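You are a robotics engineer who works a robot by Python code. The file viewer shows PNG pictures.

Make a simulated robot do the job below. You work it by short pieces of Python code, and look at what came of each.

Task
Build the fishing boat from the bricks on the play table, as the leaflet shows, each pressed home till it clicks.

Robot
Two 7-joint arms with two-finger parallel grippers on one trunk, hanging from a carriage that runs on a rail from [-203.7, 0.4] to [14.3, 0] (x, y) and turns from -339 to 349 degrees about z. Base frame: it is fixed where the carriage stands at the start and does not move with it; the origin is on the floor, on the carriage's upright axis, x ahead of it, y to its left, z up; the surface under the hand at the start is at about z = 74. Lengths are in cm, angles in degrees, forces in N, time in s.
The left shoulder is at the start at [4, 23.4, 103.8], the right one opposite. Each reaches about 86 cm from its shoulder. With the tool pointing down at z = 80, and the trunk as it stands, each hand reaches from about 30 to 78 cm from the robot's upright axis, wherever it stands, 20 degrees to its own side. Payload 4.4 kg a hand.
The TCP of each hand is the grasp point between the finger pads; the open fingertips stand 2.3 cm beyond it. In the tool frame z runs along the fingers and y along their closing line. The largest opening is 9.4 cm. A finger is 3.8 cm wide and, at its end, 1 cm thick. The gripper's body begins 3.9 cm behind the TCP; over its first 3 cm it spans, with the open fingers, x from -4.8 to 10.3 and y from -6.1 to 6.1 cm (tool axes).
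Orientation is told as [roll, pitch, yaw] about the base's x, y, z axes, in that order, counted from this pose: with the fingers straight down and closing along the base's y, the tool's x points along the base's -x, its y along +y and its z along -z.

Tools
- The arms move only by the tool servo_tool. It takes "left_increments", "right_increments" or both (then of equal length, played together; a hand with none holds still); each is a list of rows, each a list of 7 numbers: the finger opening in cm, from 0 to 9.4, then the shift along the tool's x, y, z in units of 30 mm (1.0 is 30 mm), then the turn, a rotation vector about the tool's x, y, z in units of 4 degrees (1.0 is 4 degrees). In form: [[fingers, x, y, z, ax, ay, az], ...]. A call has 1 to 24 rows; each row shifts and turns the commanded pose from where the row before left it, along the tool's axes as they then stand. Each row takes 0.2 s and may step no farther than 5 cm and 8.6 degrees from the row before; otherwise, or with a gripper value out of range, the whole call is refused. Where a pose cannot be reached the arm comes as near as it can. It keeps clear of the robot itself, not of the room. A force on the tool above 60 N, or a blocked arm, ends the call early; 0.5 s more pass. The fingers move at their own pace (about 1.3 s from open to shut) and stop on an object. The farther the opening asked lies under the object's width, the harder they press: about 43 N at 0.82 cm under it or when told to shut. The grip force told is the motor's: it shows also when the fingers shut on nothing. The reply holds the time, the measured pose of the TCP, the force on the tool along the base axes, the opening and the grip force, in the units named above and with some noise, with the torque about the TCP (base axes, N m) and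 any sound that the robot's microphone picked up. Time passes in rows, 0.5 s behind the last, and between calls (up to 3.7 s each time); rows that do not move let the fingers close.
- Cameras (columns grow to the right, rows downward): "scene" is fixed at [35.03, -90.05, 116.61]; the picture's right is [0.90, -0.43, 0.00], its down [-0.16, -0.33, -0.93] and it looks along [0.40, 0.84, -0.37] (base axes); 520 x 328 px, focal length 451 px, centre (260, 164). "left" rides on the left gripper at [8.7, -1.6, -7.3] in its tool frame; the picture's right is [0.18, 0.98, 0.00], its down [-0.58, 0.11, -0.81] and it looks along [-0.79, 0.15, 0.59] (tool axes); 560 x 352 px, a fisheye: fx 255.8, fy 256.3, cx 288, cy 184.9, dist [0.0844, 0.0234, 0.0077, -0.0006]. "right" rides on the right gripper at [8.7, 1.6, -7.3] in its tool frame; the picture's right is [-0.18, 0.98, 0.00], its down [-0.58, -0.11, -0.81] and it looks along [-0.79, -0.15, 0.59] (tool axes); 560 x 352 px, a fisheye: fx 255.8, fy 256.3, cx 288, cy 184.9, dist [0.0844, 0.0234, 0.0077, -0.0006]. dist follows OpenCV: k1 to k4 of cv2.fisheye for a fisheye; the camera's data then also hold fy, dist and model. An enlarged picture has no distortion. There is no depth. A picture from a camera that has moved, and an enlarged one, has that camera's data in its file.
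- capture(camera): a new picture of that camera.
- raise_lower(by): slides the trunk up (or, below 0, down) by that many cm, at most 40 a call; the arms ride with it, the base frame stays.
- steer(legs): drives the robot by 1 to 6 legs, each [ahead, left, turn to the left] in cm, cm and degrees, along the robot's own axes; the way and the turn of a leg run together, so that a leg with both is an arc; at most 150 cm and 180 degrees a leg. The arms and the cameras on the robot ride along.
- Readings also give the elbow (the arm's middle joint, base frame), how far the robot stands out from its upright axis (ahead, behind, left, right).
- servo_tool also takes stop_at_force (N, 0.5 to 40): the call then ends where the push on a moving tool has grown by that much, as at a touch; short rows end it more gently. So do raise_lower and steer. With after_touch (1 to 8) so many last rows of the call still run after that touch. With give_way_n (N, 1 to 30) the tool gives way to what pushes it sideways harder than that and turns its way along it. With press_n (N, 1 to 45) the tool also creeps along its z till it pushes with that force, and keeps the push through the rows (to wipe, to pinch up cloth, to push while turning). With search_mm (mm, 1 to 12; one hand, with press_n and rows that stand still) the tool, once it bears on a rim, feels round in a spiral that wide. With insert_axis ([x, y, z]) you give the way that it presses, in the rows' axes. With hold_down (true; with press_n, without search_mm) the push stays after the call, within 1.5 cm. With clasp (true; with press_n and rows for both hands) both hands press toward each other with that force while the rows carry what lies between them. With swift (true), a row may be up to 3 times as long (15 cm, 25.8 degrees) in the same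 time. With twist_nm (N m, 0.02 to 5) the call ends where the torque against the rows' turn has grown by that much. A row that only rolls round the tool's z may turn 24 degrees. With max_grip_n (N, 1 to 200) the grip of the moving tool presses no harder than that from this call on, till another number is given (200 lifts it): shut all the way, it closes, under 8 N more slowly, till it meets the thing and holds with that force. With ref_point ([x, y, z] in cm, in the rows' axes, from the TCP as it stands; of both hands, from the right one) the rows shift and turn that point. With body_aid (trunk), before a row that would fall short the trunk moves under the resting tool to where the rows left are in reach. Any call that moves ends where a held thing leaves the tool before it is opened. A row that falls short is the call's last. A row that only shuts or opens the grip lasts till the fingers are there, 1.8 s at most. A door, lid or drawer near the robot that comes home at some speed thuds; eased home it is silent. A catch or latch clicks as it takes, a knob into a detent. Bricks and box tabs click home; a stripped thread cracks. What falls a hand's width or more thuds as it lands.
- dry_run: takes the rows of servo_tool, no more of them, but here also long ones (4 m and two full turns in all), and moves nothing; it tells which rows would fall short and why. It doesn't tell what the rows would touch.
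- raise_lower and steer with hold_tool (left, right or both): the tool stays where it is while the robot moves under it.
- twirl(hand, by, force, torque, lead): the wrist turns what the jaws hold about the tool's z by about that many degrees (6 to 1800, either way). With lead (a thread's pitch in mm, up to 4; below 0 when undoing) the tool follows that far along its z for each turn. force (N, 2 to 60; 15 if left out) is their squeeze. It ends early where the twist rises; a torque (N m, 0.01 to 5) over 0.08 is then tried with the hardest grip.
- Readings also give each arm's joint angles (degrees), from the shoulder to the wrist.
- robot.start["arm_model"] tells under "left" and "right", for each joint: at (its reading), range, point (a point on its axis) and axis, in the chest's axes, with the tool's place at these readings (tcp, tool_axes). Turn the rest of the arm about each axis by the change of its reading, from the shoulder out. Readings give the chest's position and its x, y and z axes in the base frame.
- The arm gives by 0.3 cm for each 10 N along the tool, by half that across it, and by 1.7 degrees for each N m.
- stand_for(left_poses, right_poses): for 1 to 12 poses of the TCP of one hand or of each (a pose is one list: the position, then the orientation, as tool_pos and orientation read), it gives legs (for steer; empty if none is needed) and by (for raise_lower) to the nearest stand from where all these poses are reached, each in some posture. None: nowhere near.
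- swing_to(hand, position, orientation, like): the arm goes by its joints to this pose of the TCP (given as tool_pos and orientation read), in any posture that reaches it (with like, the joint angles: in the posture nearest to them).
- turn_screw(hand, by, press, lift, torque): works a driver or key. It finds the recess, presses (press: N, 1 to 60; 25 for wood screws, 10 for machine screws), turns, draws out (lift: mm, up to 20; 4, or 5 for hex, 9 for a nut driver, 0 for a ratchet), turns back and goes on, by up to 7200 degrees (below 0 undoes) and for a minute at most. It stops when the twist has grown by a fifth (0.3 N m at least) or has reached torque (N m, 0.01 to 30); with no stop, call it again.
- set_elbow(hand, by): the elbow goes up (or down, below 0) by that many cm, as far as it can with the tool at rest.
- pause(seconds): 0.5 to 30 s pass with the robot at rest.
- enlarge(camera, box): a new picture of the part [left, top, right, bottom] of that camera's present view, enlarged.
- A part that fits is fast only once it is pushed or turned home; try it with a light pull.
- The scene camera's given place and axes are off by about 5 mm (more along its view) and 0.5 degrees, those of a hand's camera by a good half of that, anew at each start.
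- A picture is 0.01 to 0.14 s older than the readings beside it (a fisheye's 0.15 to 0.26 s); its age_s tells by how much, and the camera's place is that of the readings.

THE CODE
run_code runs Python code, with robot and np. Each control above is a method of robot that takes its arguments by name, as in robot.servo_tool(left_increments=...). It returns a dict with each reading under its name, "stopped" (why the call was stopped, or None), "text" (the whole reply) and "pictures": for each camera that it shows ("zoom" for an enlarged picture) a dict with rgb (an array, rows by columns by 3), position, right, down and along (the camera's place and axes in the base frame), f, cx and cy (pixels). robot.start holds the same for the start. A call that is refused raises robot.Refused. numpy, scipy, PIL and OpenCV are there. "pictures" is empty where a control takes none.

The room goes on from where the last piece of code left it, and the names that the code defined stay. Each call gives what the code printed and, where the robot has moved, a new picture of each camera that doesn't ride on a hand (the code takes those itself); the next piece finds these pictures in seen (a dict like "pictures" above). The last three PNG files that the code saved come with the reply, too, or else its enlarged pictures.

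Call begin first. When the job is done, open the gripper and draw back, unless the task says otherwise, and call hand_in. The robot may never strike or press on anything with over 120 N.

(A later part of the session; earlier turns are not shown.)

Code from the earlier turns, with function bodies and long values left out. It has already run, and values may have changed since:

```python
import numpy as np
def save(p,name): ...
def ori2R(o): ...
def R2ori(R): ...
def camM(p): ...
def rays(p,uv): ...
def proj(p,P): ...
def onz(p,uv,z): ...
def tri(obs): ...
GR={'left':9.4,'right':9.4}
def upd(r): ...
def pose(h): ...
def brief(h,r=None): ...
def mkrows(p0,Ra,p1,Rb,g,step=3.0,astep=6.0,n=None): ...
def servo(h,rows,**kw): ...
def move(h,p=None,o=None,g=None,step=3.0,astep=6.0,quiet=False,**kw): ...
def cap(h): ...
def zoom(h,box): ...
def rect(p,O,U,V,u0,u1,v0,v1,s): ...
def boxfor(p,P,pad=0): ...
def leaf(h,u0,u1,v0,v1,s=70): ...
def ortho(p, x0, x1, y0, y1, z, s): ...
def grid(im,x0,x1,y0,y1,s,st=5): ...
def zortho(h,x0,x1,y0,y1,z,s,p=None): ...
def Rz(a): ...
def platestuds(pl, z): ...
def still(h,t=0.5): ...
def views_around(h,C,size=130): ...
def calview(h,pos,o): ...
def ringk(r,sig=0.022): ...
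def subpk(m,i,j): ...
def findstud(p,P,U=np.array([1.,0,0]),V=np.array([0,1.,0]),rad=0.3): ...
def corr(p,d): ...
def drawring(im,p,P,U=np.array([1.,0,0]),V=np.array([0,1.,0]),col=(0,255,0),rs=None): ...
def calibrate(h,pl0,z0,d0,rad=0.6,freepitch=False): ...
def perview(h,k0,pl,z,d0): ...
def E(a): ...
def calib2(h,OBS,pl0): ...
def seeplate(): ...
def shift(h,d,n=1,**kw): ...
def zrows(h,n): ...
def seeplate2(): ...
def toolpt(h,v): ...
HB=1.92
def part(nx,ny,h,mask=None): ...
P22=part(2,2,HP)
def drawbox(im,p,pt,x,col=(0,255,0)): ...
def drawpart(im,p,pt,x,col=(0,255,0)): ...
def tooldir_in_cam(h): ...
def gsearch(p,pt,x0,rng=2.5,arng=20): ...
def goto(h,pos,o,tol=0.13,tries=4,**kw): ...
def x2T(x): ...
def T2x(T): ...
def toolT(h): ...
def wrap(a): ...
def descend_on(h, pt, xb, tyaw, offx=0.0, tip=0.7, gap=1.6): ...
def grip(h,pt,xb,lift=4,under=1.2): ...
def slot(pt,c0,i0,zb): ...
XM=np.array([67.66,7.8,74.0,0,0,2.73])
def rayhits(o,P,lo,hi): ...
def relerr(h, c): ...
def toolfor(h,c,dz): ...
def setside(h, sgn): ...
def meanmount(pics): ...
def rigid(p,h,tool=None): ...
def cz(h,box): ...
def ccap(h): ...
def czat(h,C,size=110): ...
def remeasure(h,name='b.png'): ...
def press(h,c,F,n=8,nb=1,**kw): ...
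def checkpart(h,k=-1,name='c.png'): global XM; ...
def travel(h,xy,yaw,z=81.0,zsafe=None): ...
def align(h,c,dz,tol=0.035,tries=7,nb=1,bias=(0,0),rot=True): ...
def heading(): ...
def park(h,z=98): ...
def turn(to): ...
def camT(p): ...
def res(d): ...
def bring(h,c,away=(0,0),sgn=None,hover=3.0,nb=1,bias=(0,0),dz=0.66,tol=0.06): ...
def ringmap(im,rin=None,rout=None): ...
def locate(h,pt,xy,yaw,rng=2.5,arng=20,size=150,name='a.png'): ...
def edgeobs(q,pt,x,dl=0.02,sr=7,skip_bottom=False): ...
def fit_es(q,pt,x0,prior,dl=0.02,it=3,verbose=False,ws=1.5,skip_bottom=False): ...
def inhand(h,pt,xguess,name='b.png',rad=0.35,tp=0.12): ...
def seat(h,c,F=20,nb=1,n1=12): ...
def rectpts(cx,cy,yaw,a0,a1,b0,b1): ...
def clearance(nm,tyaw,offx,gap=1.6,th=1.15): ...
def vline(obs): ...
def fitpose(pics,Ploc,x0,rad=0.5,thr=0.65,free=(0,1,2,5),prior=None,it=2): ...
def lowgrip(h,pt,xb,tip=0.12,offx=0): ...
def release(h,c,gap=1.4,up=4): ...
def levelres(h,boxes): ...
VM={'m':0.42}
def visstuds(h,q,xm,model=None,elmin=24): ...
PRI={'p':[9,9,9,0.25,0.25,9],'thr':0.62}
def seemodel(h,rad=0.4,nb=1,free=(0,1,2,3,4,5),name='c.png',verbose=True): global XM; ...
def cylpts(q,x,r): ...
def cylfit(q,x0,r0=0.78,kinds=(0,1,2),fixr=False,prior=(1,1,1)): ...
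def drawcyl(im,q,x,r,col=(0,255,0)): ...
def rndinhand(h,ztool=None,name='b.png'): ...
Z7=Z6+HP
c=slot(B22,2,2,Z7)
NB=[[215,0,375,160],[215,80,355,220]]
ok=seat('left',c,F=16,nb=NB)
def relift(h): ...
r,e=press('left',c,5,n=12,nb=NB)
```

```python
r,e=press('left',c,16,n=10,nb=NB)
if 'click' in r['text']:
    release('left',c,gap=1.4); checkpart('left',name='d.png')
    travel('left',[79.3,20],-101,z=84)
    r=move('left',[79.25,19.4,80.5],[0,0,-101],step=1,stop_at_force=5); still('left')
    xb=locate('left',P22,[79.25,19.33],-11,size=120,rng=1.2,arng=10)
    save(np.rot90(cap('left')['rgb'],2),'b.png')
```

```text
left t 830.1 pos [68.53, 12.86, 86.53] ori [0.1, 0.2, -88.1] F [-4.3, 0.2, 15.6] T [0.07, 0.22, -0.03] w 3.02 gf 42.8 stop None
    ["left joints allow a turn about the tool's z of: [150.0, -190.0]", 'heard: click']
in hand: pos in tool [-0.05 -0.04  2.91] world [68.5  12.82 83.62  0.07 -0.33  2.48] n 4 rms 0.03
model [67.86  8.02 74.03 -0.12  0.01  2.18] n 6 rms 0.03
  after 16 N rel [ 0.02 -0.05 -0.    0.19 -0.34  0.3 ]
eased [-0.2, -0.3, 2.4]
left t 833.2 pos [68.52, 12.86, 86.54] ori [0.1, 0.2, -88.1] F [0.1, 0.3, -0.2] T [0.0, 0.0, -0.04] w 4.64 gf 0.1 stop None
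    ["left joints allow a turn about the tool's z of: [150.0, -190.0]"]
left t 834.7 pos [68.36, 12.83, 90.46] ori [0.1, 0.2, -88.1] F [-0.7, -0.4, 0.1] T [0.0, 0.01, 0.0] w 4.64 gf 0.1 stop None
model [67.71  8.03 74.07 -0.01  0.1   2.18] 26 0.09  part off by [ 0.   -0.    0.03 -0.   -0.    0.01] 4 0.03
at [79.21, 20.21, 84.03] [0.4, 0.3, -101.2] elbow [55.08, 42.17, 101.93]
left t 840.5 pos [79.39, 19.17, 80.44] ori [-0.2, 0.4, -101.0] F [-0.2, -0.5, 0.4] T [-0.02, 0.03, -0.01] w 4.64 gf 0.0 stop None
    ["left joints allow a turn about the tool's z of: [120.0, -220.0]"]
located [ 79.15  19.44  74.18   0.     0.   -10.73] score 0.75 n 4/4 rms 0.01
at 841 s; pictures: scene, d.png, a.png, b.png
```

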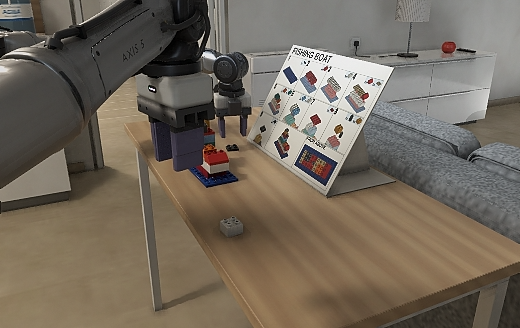

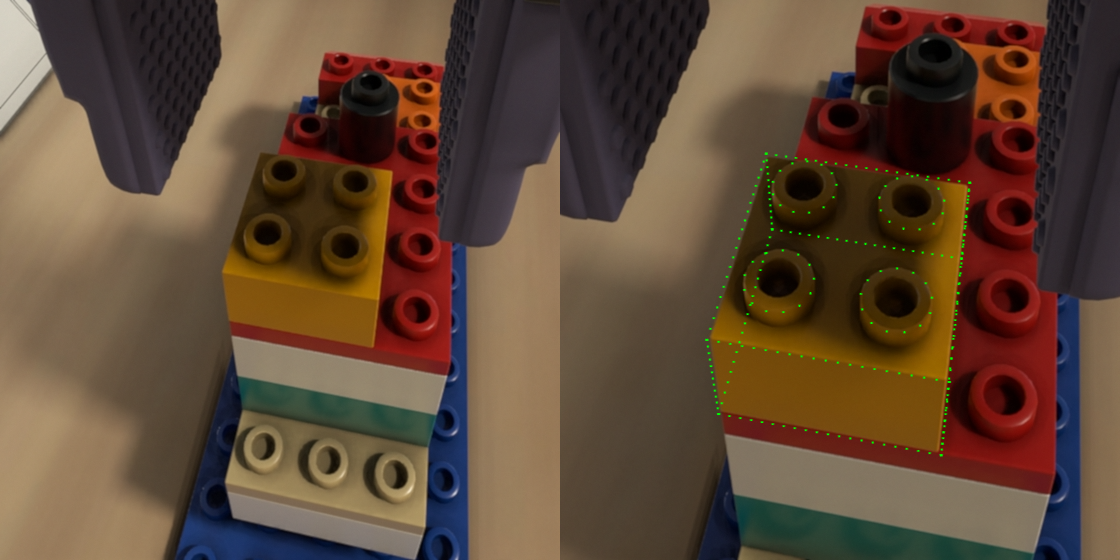

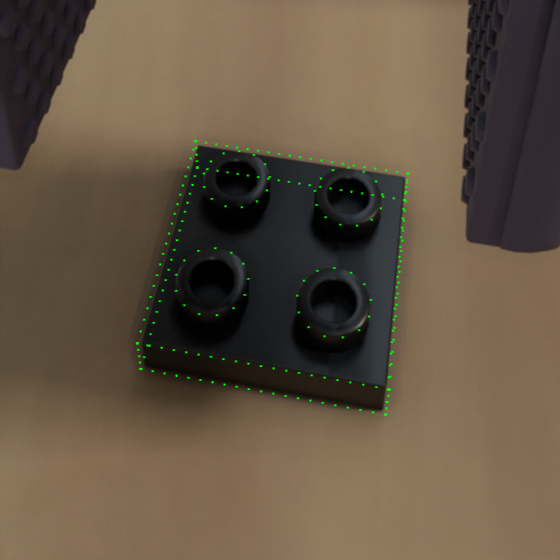

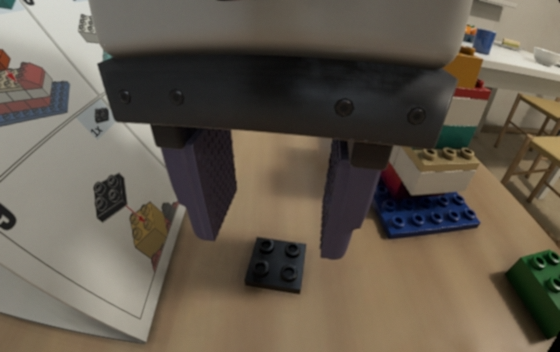

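```python
xb=descend_on('left',P22,xb,-101,offx=0,tip=0.45,gap=1.4)
z=czat('left',xb[:3]+[0,0,0.5],100)
t,R=pose('left')
xe=fit_es(z,P22,xb,[1,1,1,.05,.05,5],dl=0.015,verbose=True)
print('studs',R.T@(xb[:3]-t),'edges',R.T@(xe[:3]-t),'table',t[2]-74.0)
im=z['rgb'].copy(); drawpart(im,z,P22,xe); save(np.rot90(im,2),'b.png')
```

```text
located [ 79.09  19.38  74.07   0.     0.   -10.88] score 0.74 n 4/4 rms 0.04
located [ 79.08  19.51  74.04   0.     0.   -10.78] score 0.75 n 4/4 rms 0.02
  err in tool [-0.07 -0.07 -0.01] yaw -0.2
edges [(0, 8, -0.7), (1, 3, 0.5), (2, 3, 0.0), (3, 9, 0.5), (4, 9, -0.0), (5, 9, 0.5)] studs [-1.13 -2.52] 4
studs [-0.06 -0.07  2.68] edges [-0.17 -0.05  2.83] table 2.719999999999999
at 844 s; pictures: scene, a.png, b.png
```

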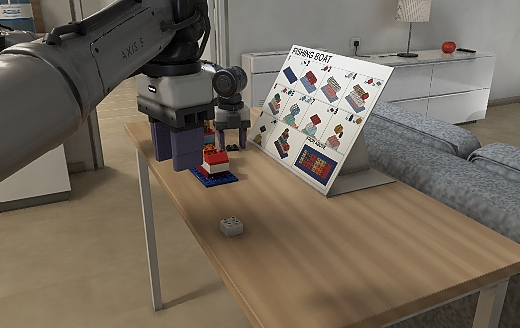

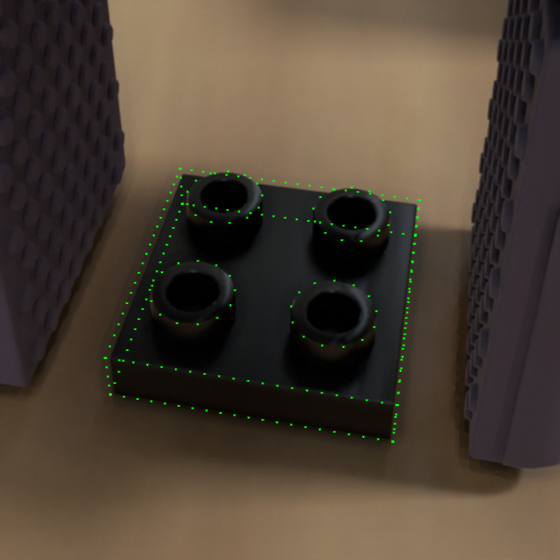

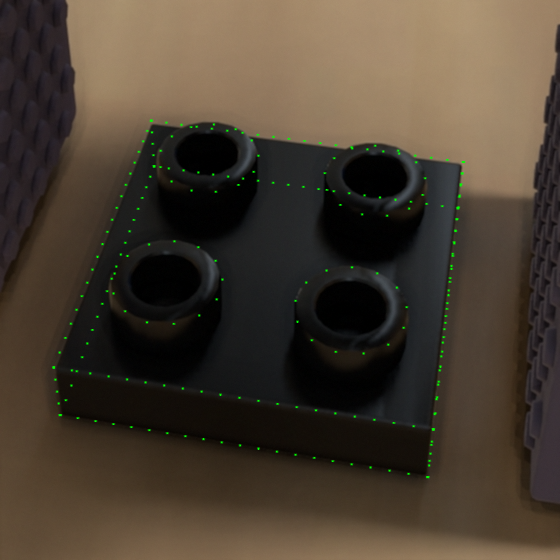

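```python
xb=lowgrip('left',P22,xb,tip=0.14)
x=grip('left',P22,xb)
c=slot(P22,2,2,Z7+HB)
NB=[[215,0,375,160],[215,80,355,220],[200,0,300,100]]
VM['m']=0.3; PRI['p']=[9,9,9,0.1,0.1,0.2]
e=bring('left',c,hover=2.0,bias=(0.02,-0.04),nb=NB,dz=0.62,tol=0.04)
```

```text
located [ 79.08  19.5   74.02   0.     0.   -10.8 ] score 0.76 n 4/4 rms 0.03
  part in tool [-0.07 -0.06  2.7 ] [0.0, 0.7, -0.3]
located [ 79.    19.35  73.98   0.     0.   -10.82] score 0.74 n 4/4 rms 0.03
  part in tool [ 0.01 -0.04  2.41] [0.3, -0.2, -0.3]
left t 846.2 pos [79.03, 19.36, 76.38] ori [0.1, -0.3, -101.2] F [0.0, 0.8, -0.1] T [-0.02, 0.03, 0.0] w 3.07 gf 43.3 stop None
    ["left joints allow a turn about the tool's z of: [120.0, -220.0]"]
left t 847.7 pos [79.1, 19.4, 80.54] ori [0.1, -0.3, -101.2] F [0.0, 0.4, 0.0] T [-0.04, 0.0, 0.0] w 3.07 gf 42.9 stop None
in hand: pos in tool [ 0.02 -0.05  2.38] world [ 79.06  19.42  78.16   0.03  -0.03 -10.87] n 4 rms 0.03
hover [68.39 12.86 89.96] [ -0.02  -0.34 -88.15]
at [68.47, 13.03, 89.93] [0.0, 0.2, -88.2] elbow [54.49, 42.76, 105.16]
in hand: pos in tool [ 0.03 -0.04  2.36] world [68.43 13.07 87.57  0.49  0.06  2.31] n 4 rms 0.03
  rel [-0.05  0.18  2.02  0.5  -0.06  0.03]
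  rel [ 0.01 -0.01  2.02  0.54 -0.1   0.01]
  rel [ 0.01 -0.01  2.02  0.54 -0.1   0.01]
  rel [ 0.02  0.01  0.53  0.56 -0.05 -0.02]
  rel [-0.03 -0.07  0.65  0.5  -0.1  -0.05]
  rel [ 0.12 -0.05  0.52  0.54 -0.05 -0.04]
  rel [-0.02 -0.08  0.62  0.55 -0.07 -0.01]
  rel [-0.02 -0.07  0.71  0.55 -0.07  0.  ]
  rel [ 0.03  0.02  0.61  0.56 -0.06 -0.02]
  rel [ 0.06 -0.11  0.71  0.55 -0.08  0.  ]
at 860 s; pictures: scene, a.png, b.png, c.png
```

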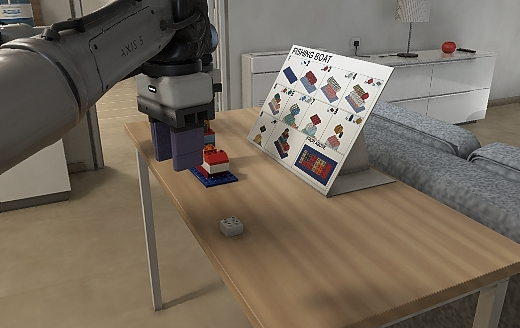

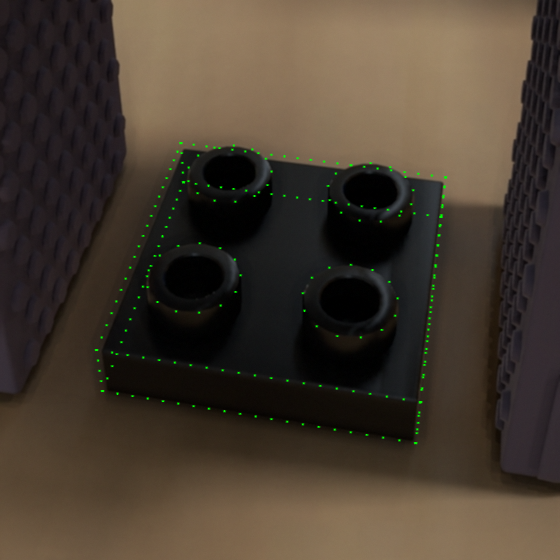

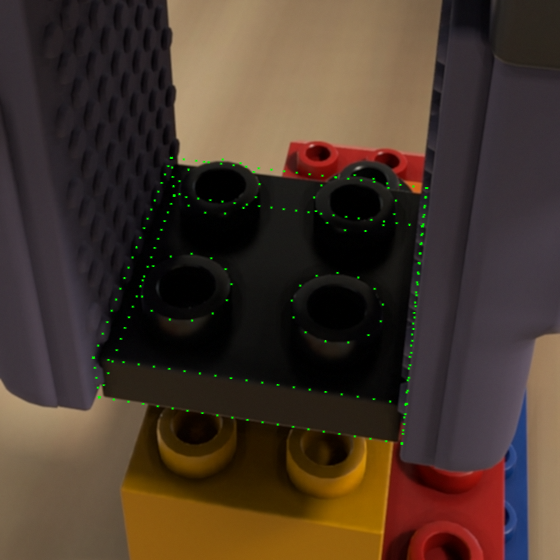

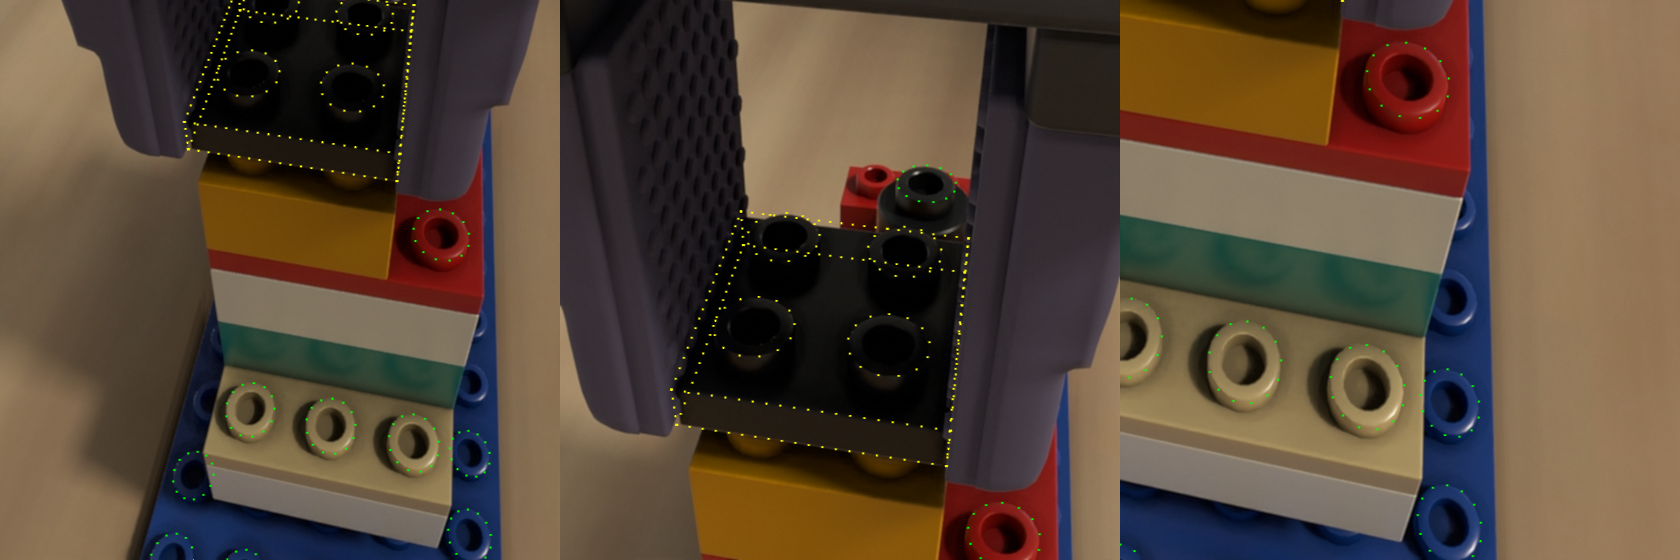

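```python
e=align('left',c,0.62,tol=0.045,tries=9,bias=(0.02,-0.01),nb=NB,rot=False)
r,e=press('left',c,5,n=12,nb=NB)
```

```text
rel [ 0.06 -0.11  0.71  0.55 -0.08  0.01]
  rel [ 0.02  0.03  0.62  0.52 -0.07 -0.07]
left t 864.1 pos [68.54, 13.03, 88.21] ori [0.0, 0.2, -88.2] F [-0.8, -0.3, 4.9] T [-0.02, -0.03, 0.05] w 3.07 gf 43.3 stop None
    ["left joints allow a turn about the tool's z of: [150.0, -190.0]"]
in hand: pos in tool [ 0.04 -0.05  2.35] world [68.49 13.08 85.86  0.49  0.05  2.33] n 4 rms 0.02
model [67.83  8.26 74.03 -0.09  0.17  2.21] n 11 rms 0.07
  after 5 N rel [ 0.02 -0.03  0.32  0.58 -0.12  0.12]
at 864 s; pictures: scene, b.png, c.png
```

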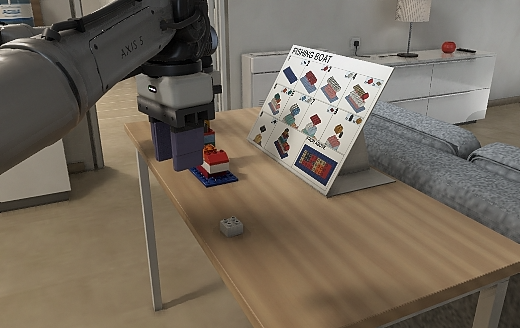

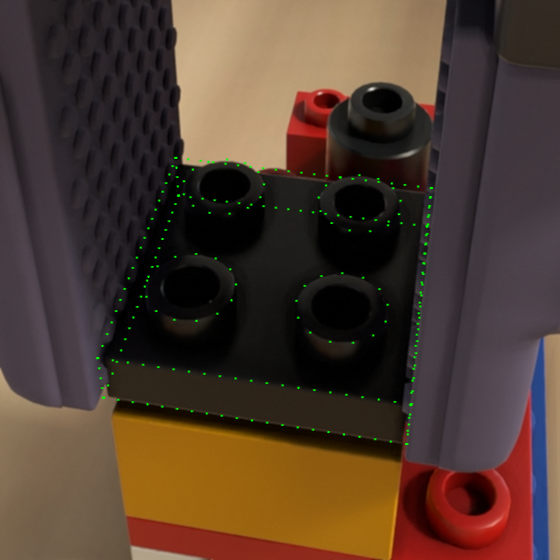

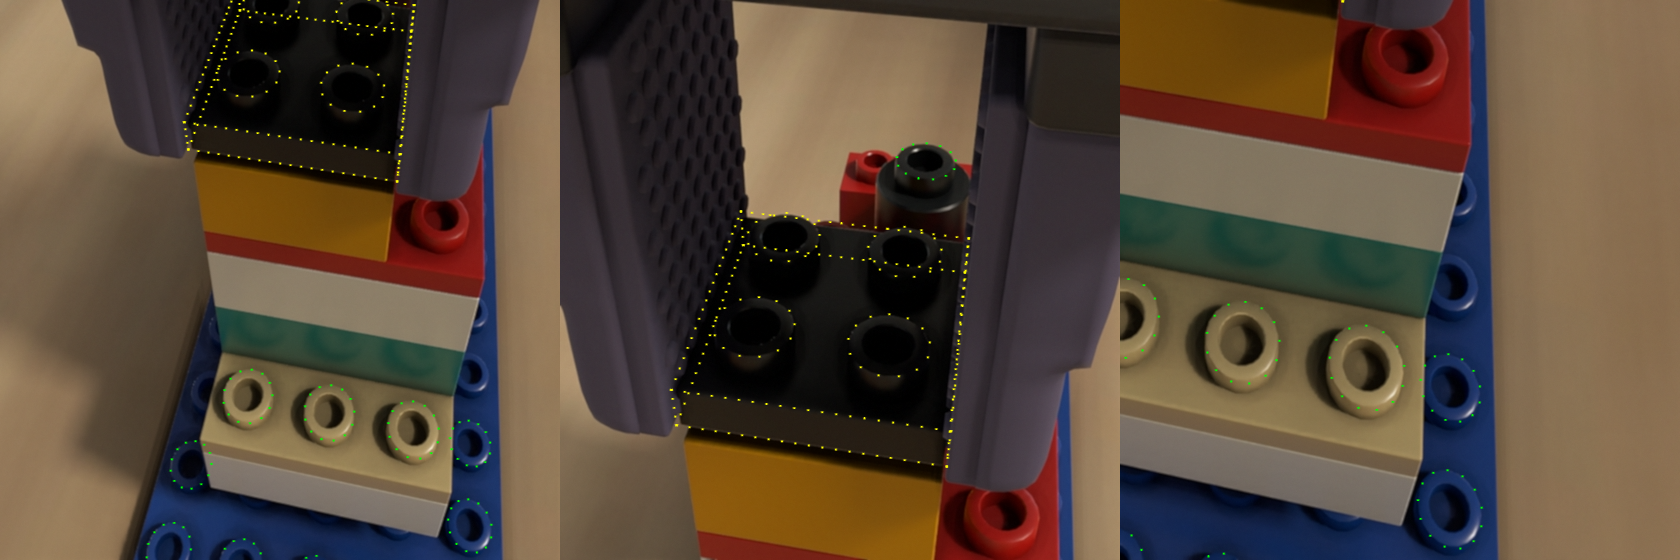

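```python
r,e=press('left',c,16,n=10,nb=NB)
if 'click' in r['text']:
    release('left',c,gap=1.6); checkpart('left',name='d.png')
```

```text
left t 866.3 pos [68.55, 12.93, 87.94] ori [0.0, 0.1, -88.2] F [-4.4, 0.5, 15.5] T [0.02, 0.12, 0.02] w 3.07 gf 43.1 stop None
    ["left joints allow a turn about the tool's z of: [150.0, -190.0]", 'heard: click']
in hand: pos in tool [ 0.04 -0.05  2.35] world [68.5  12.97 85.59  0.4   0.04  2.36] n 4 rms 0.03
model [67.83  8.15 74.07 -0.12  0.22  2.21] n 11 rms 0.07
  after 16 N rel [ 0.02 -0.03  0.01  0.53 -0.18  0.14]
eased [-1.0, 0.6, 2.6]
left t 869.4 pos [68.58, 12.8, 87.79] ori [0.0, 0.2, -88.2] F [-0.2, 0.7, 0.3] T [0.01, -0.01, 0.0] w 4.77 gf 0.1 stop None
    ["left joints allow a turn about the tool's z of: [150.0, -190.0]"]
left t 870.9 pos [68.43, 12.91, 91.81] ori [0.1, 0.2, -88.2] F [-0.1, 0.7, 0.2] T [-0.02, -0.01, 0.0] w 4.77 gf 0.0 stop None
model [67.79  8.17 74.05  0.07  0.2   2.22] 26 0.09  part off by [-0.    0.01  0.07  0.   -0.   -0.29] 4 0.03
at 871 s; pictures: scene, b.png, c.png, d.png
```

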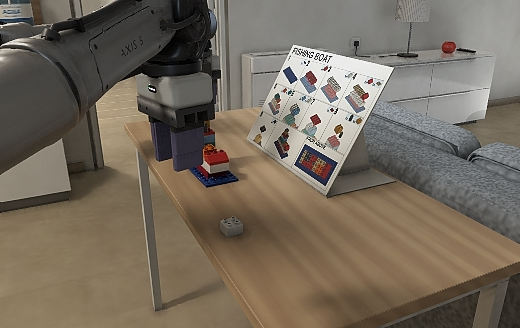

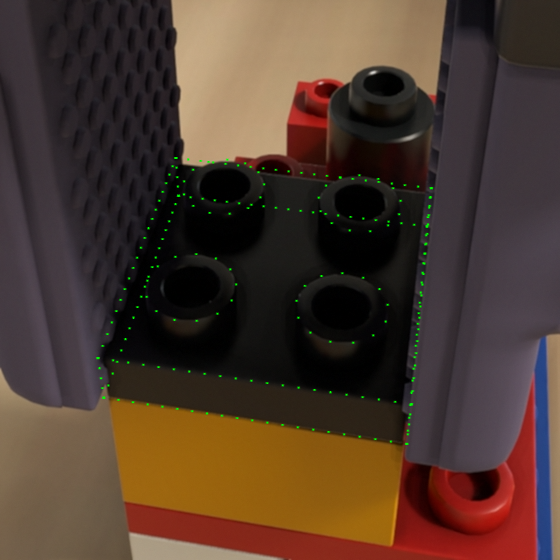

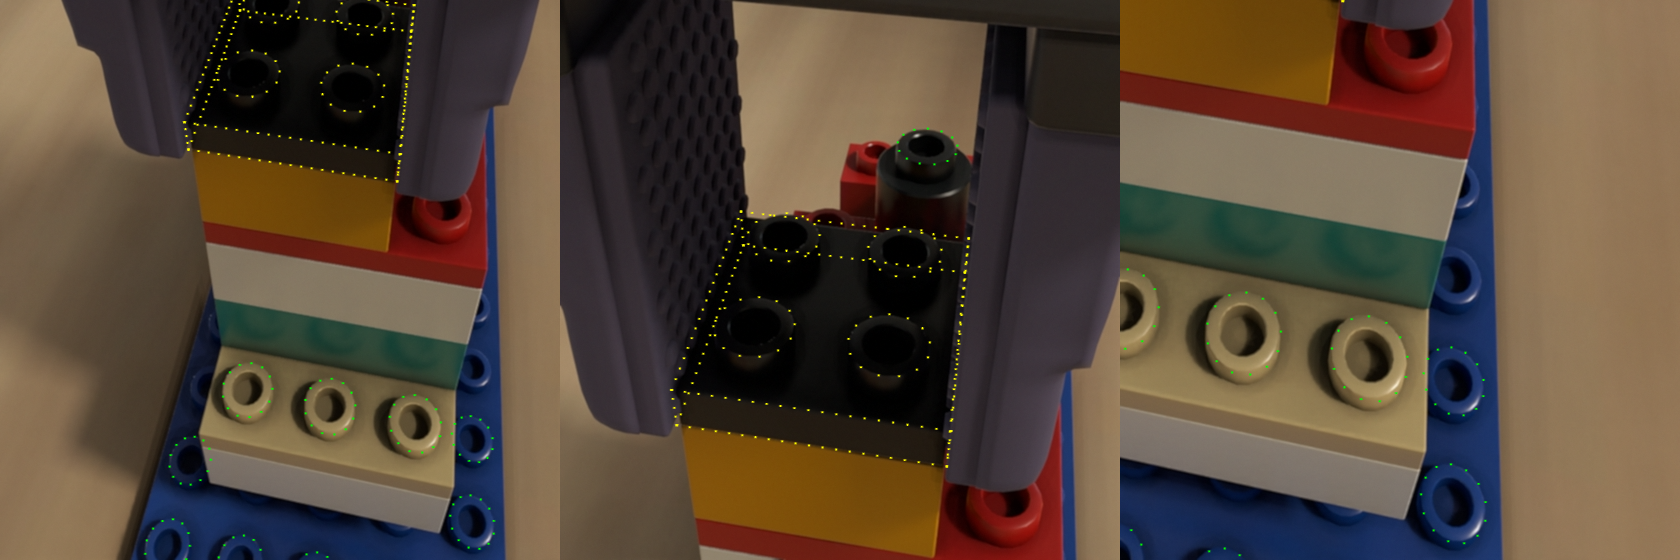

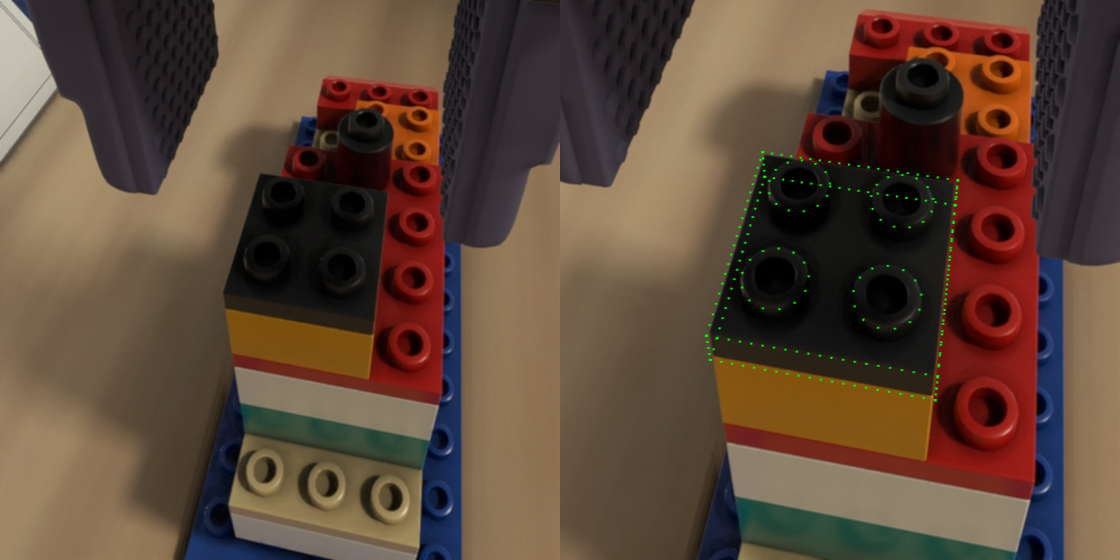

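```python
GR['left']=9.4
t,R=pose('left'); move('left',t+[0,0,3],R,quiet=True)
move('left',[66,10,97],[0,0,0],quiet=True); still('left')
z=czat('left',[67.8,8,80],170); save(np.rot90(z['rgb'],2),'a.png')
move('left',[54,11,95],[0,0,0],quiet=True)
r=move('left',[54,10,87],[0,-22,0],step=1.5,stop_at_force=5); still('left')
p=ccap('left'); save(np.rot90(p['rgb'],2),'c.png')
zz=cz('left',boxfor(p,[(65,y,z_) for y in (-2,18) for z_ in (74,87)]))
R=E(XM[3:]); O=XM[:3]+R@[-2.4,10.5,13.2]
save(rect(zz,O,-R[:,1],-R[:,2],0,21,0,14.5,50),'b.png')
```

```text
left t 880.2 pos [54.14, 10.25, 88.43] ori [-0.1, -17.8, 0.4] F [-0.4, -0.1, 0.1] T [0.05, 0.0, 0.02] w 9.38 gf 0.1 stop None
    ['left hand out of reach, approached as far as the arm can: row 6 (row 6: joint 4 at its end (1 is at the shoulder); short by 1.3 cm and 4.0 degrees)', "left joints allow a turn about the tool's z of: [280.0, -70.0]"]
at 881 s; pictures: scene, a.png, c.png, b.png
```

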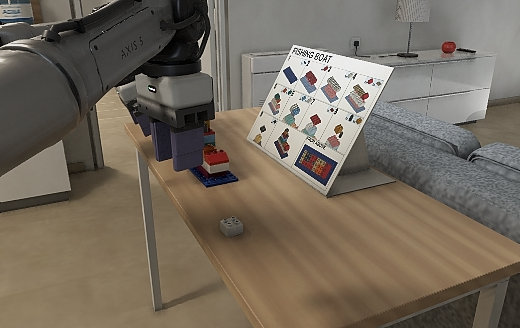

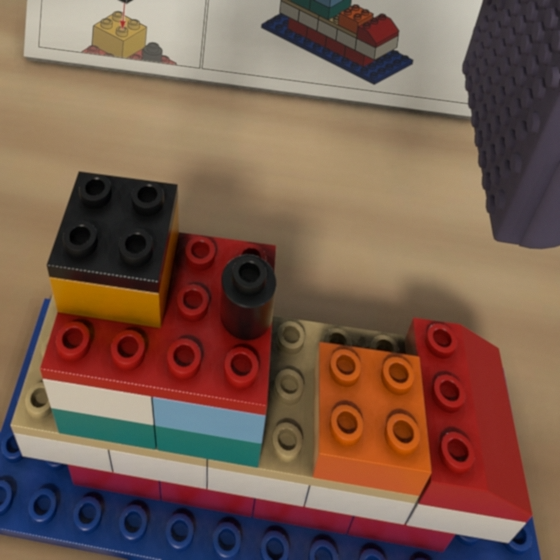

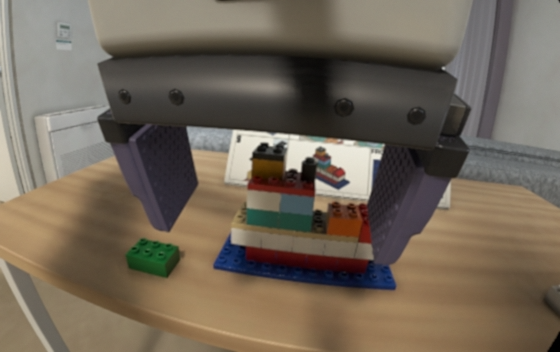

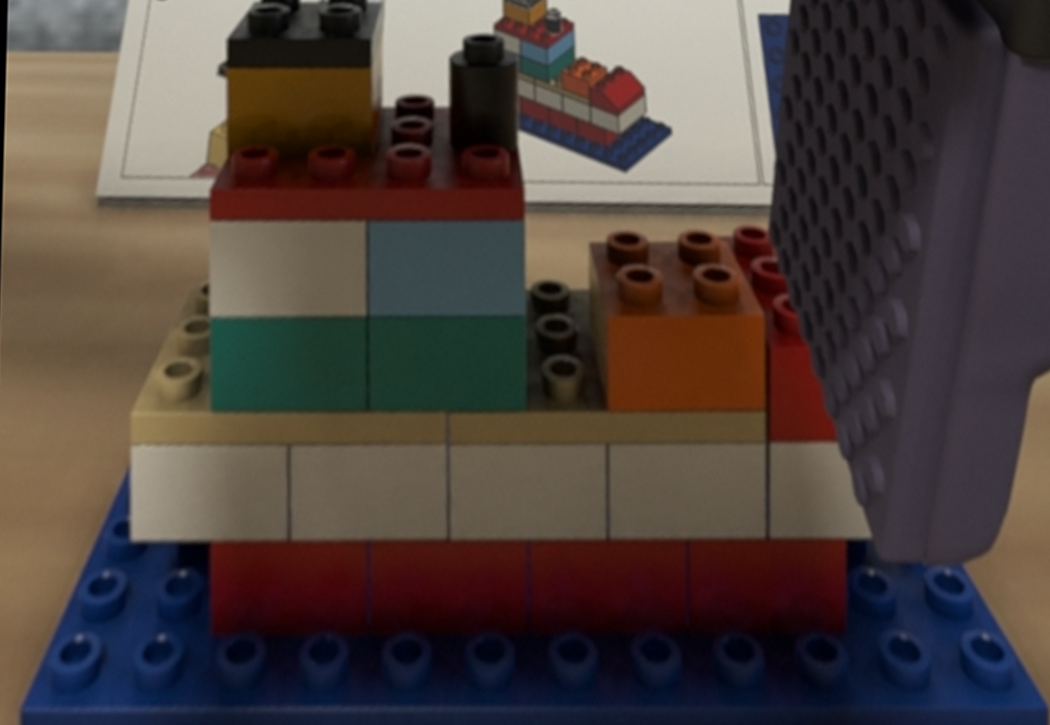

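```python
r=move('left',[55,14,97],[0,0,0],step=2)
r=move('left',[56,28,101],[0,0,-15])
GR['right']=9.4; servo('right',zrows('right',1)); 
r=upd(robot.steer(legs=[[0,0,15],[-13,0,0]])); r=upd(robot.pause(seconds=2)); print(r['text'])
save(zoom('scene',[150,105,270,205]),'a.png')
save(np.rot90(cap('right')['rgb'],2),'b.png')
```

```text
left t 882.1 pos [55.08, 13.96, 97.1] ori [0.0, -0.3, 0.1] F [0.3, -0.5, 0.3] T [0.0, 0.05, -0.02] w 9.38 gf 0.1 stop None
    ["left joints allow a turn about the tool's z of: [260.0, -80.0]"]
left t 883.7 pos [56.08, 27.73, 100.74] ori [-0.1, 0.3, -14.9] F [0.2, -0.7, -0.5] T [0.02, 0.01, 0.0] w 9.38 gf 0.0 stop None
    ["left joints allow a turn about the tool's z of: [220.0, -120.0]"]
time: 889.8
left_tool_pos: [34.48, 37.76, 100.81]
left_orientation: [0.0, 0.2, 0.2]
left_ft_force: [-0.7, 0.9, -0.2]
left_mean force: [-0.13, -0.23, 0.0]
left_torque: [0.0, 0.01, 0.0]
left_gripper_width: 9.38
left_gripper_force: 0.1
left_joint angles: [107.4, 81.4, -82.9, 129.6, 108.1, -107.0, 51.4]
left_elbow: [13.1, 60.17, 106.55]
right_tool_pos: [44.55, -27.08, 97.92]
right_orientation: [0.0, -0.4, 29.8]
right_ft_force: [-0.2, -0.6, -0.3]
right_mean force: [0.05, -0.07, -0.14]
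right_torque: [0.0, -0.03, 0.0]
right_gripper_width: 9.41
right_gripper_force: 0.1
right_joint angles: [95.3, 57.8, -78.5, 118.4, 100.0, -102.4, 32.0]
right_elbow: [27.22, -53.49, 106.49]
trunk travel left (down, up): [-17.4, 59.6]
robot x, y, heading: [1.1, -0.2, -0.2]
stands out: [49.2, 9.4, 67.1, 60.8]
chest position: [0.68, 0.04, 103.7]
chest axes: [[1.0, -0.0025, 0.0], [0.0025, 1.0, 0.0], [0.0, 0.0, 1.0]]
at 890 s; pictures: scene, a.png, b.png
```

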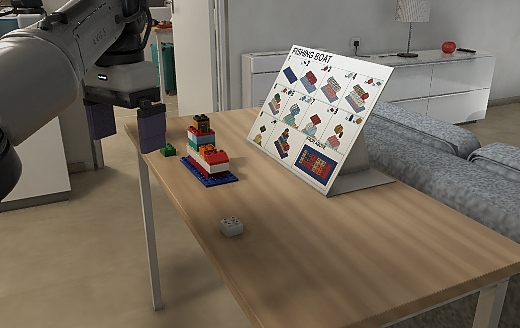

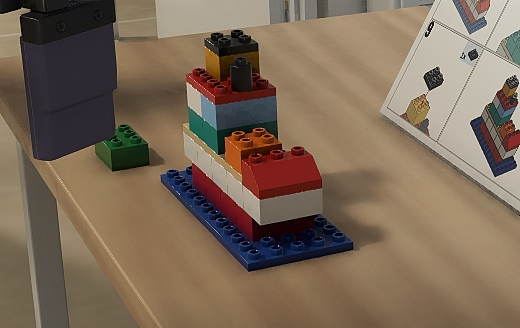

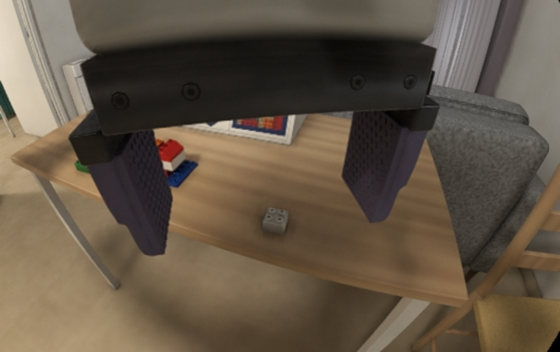

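Request:
hand_in()

```text
Handed in.
```

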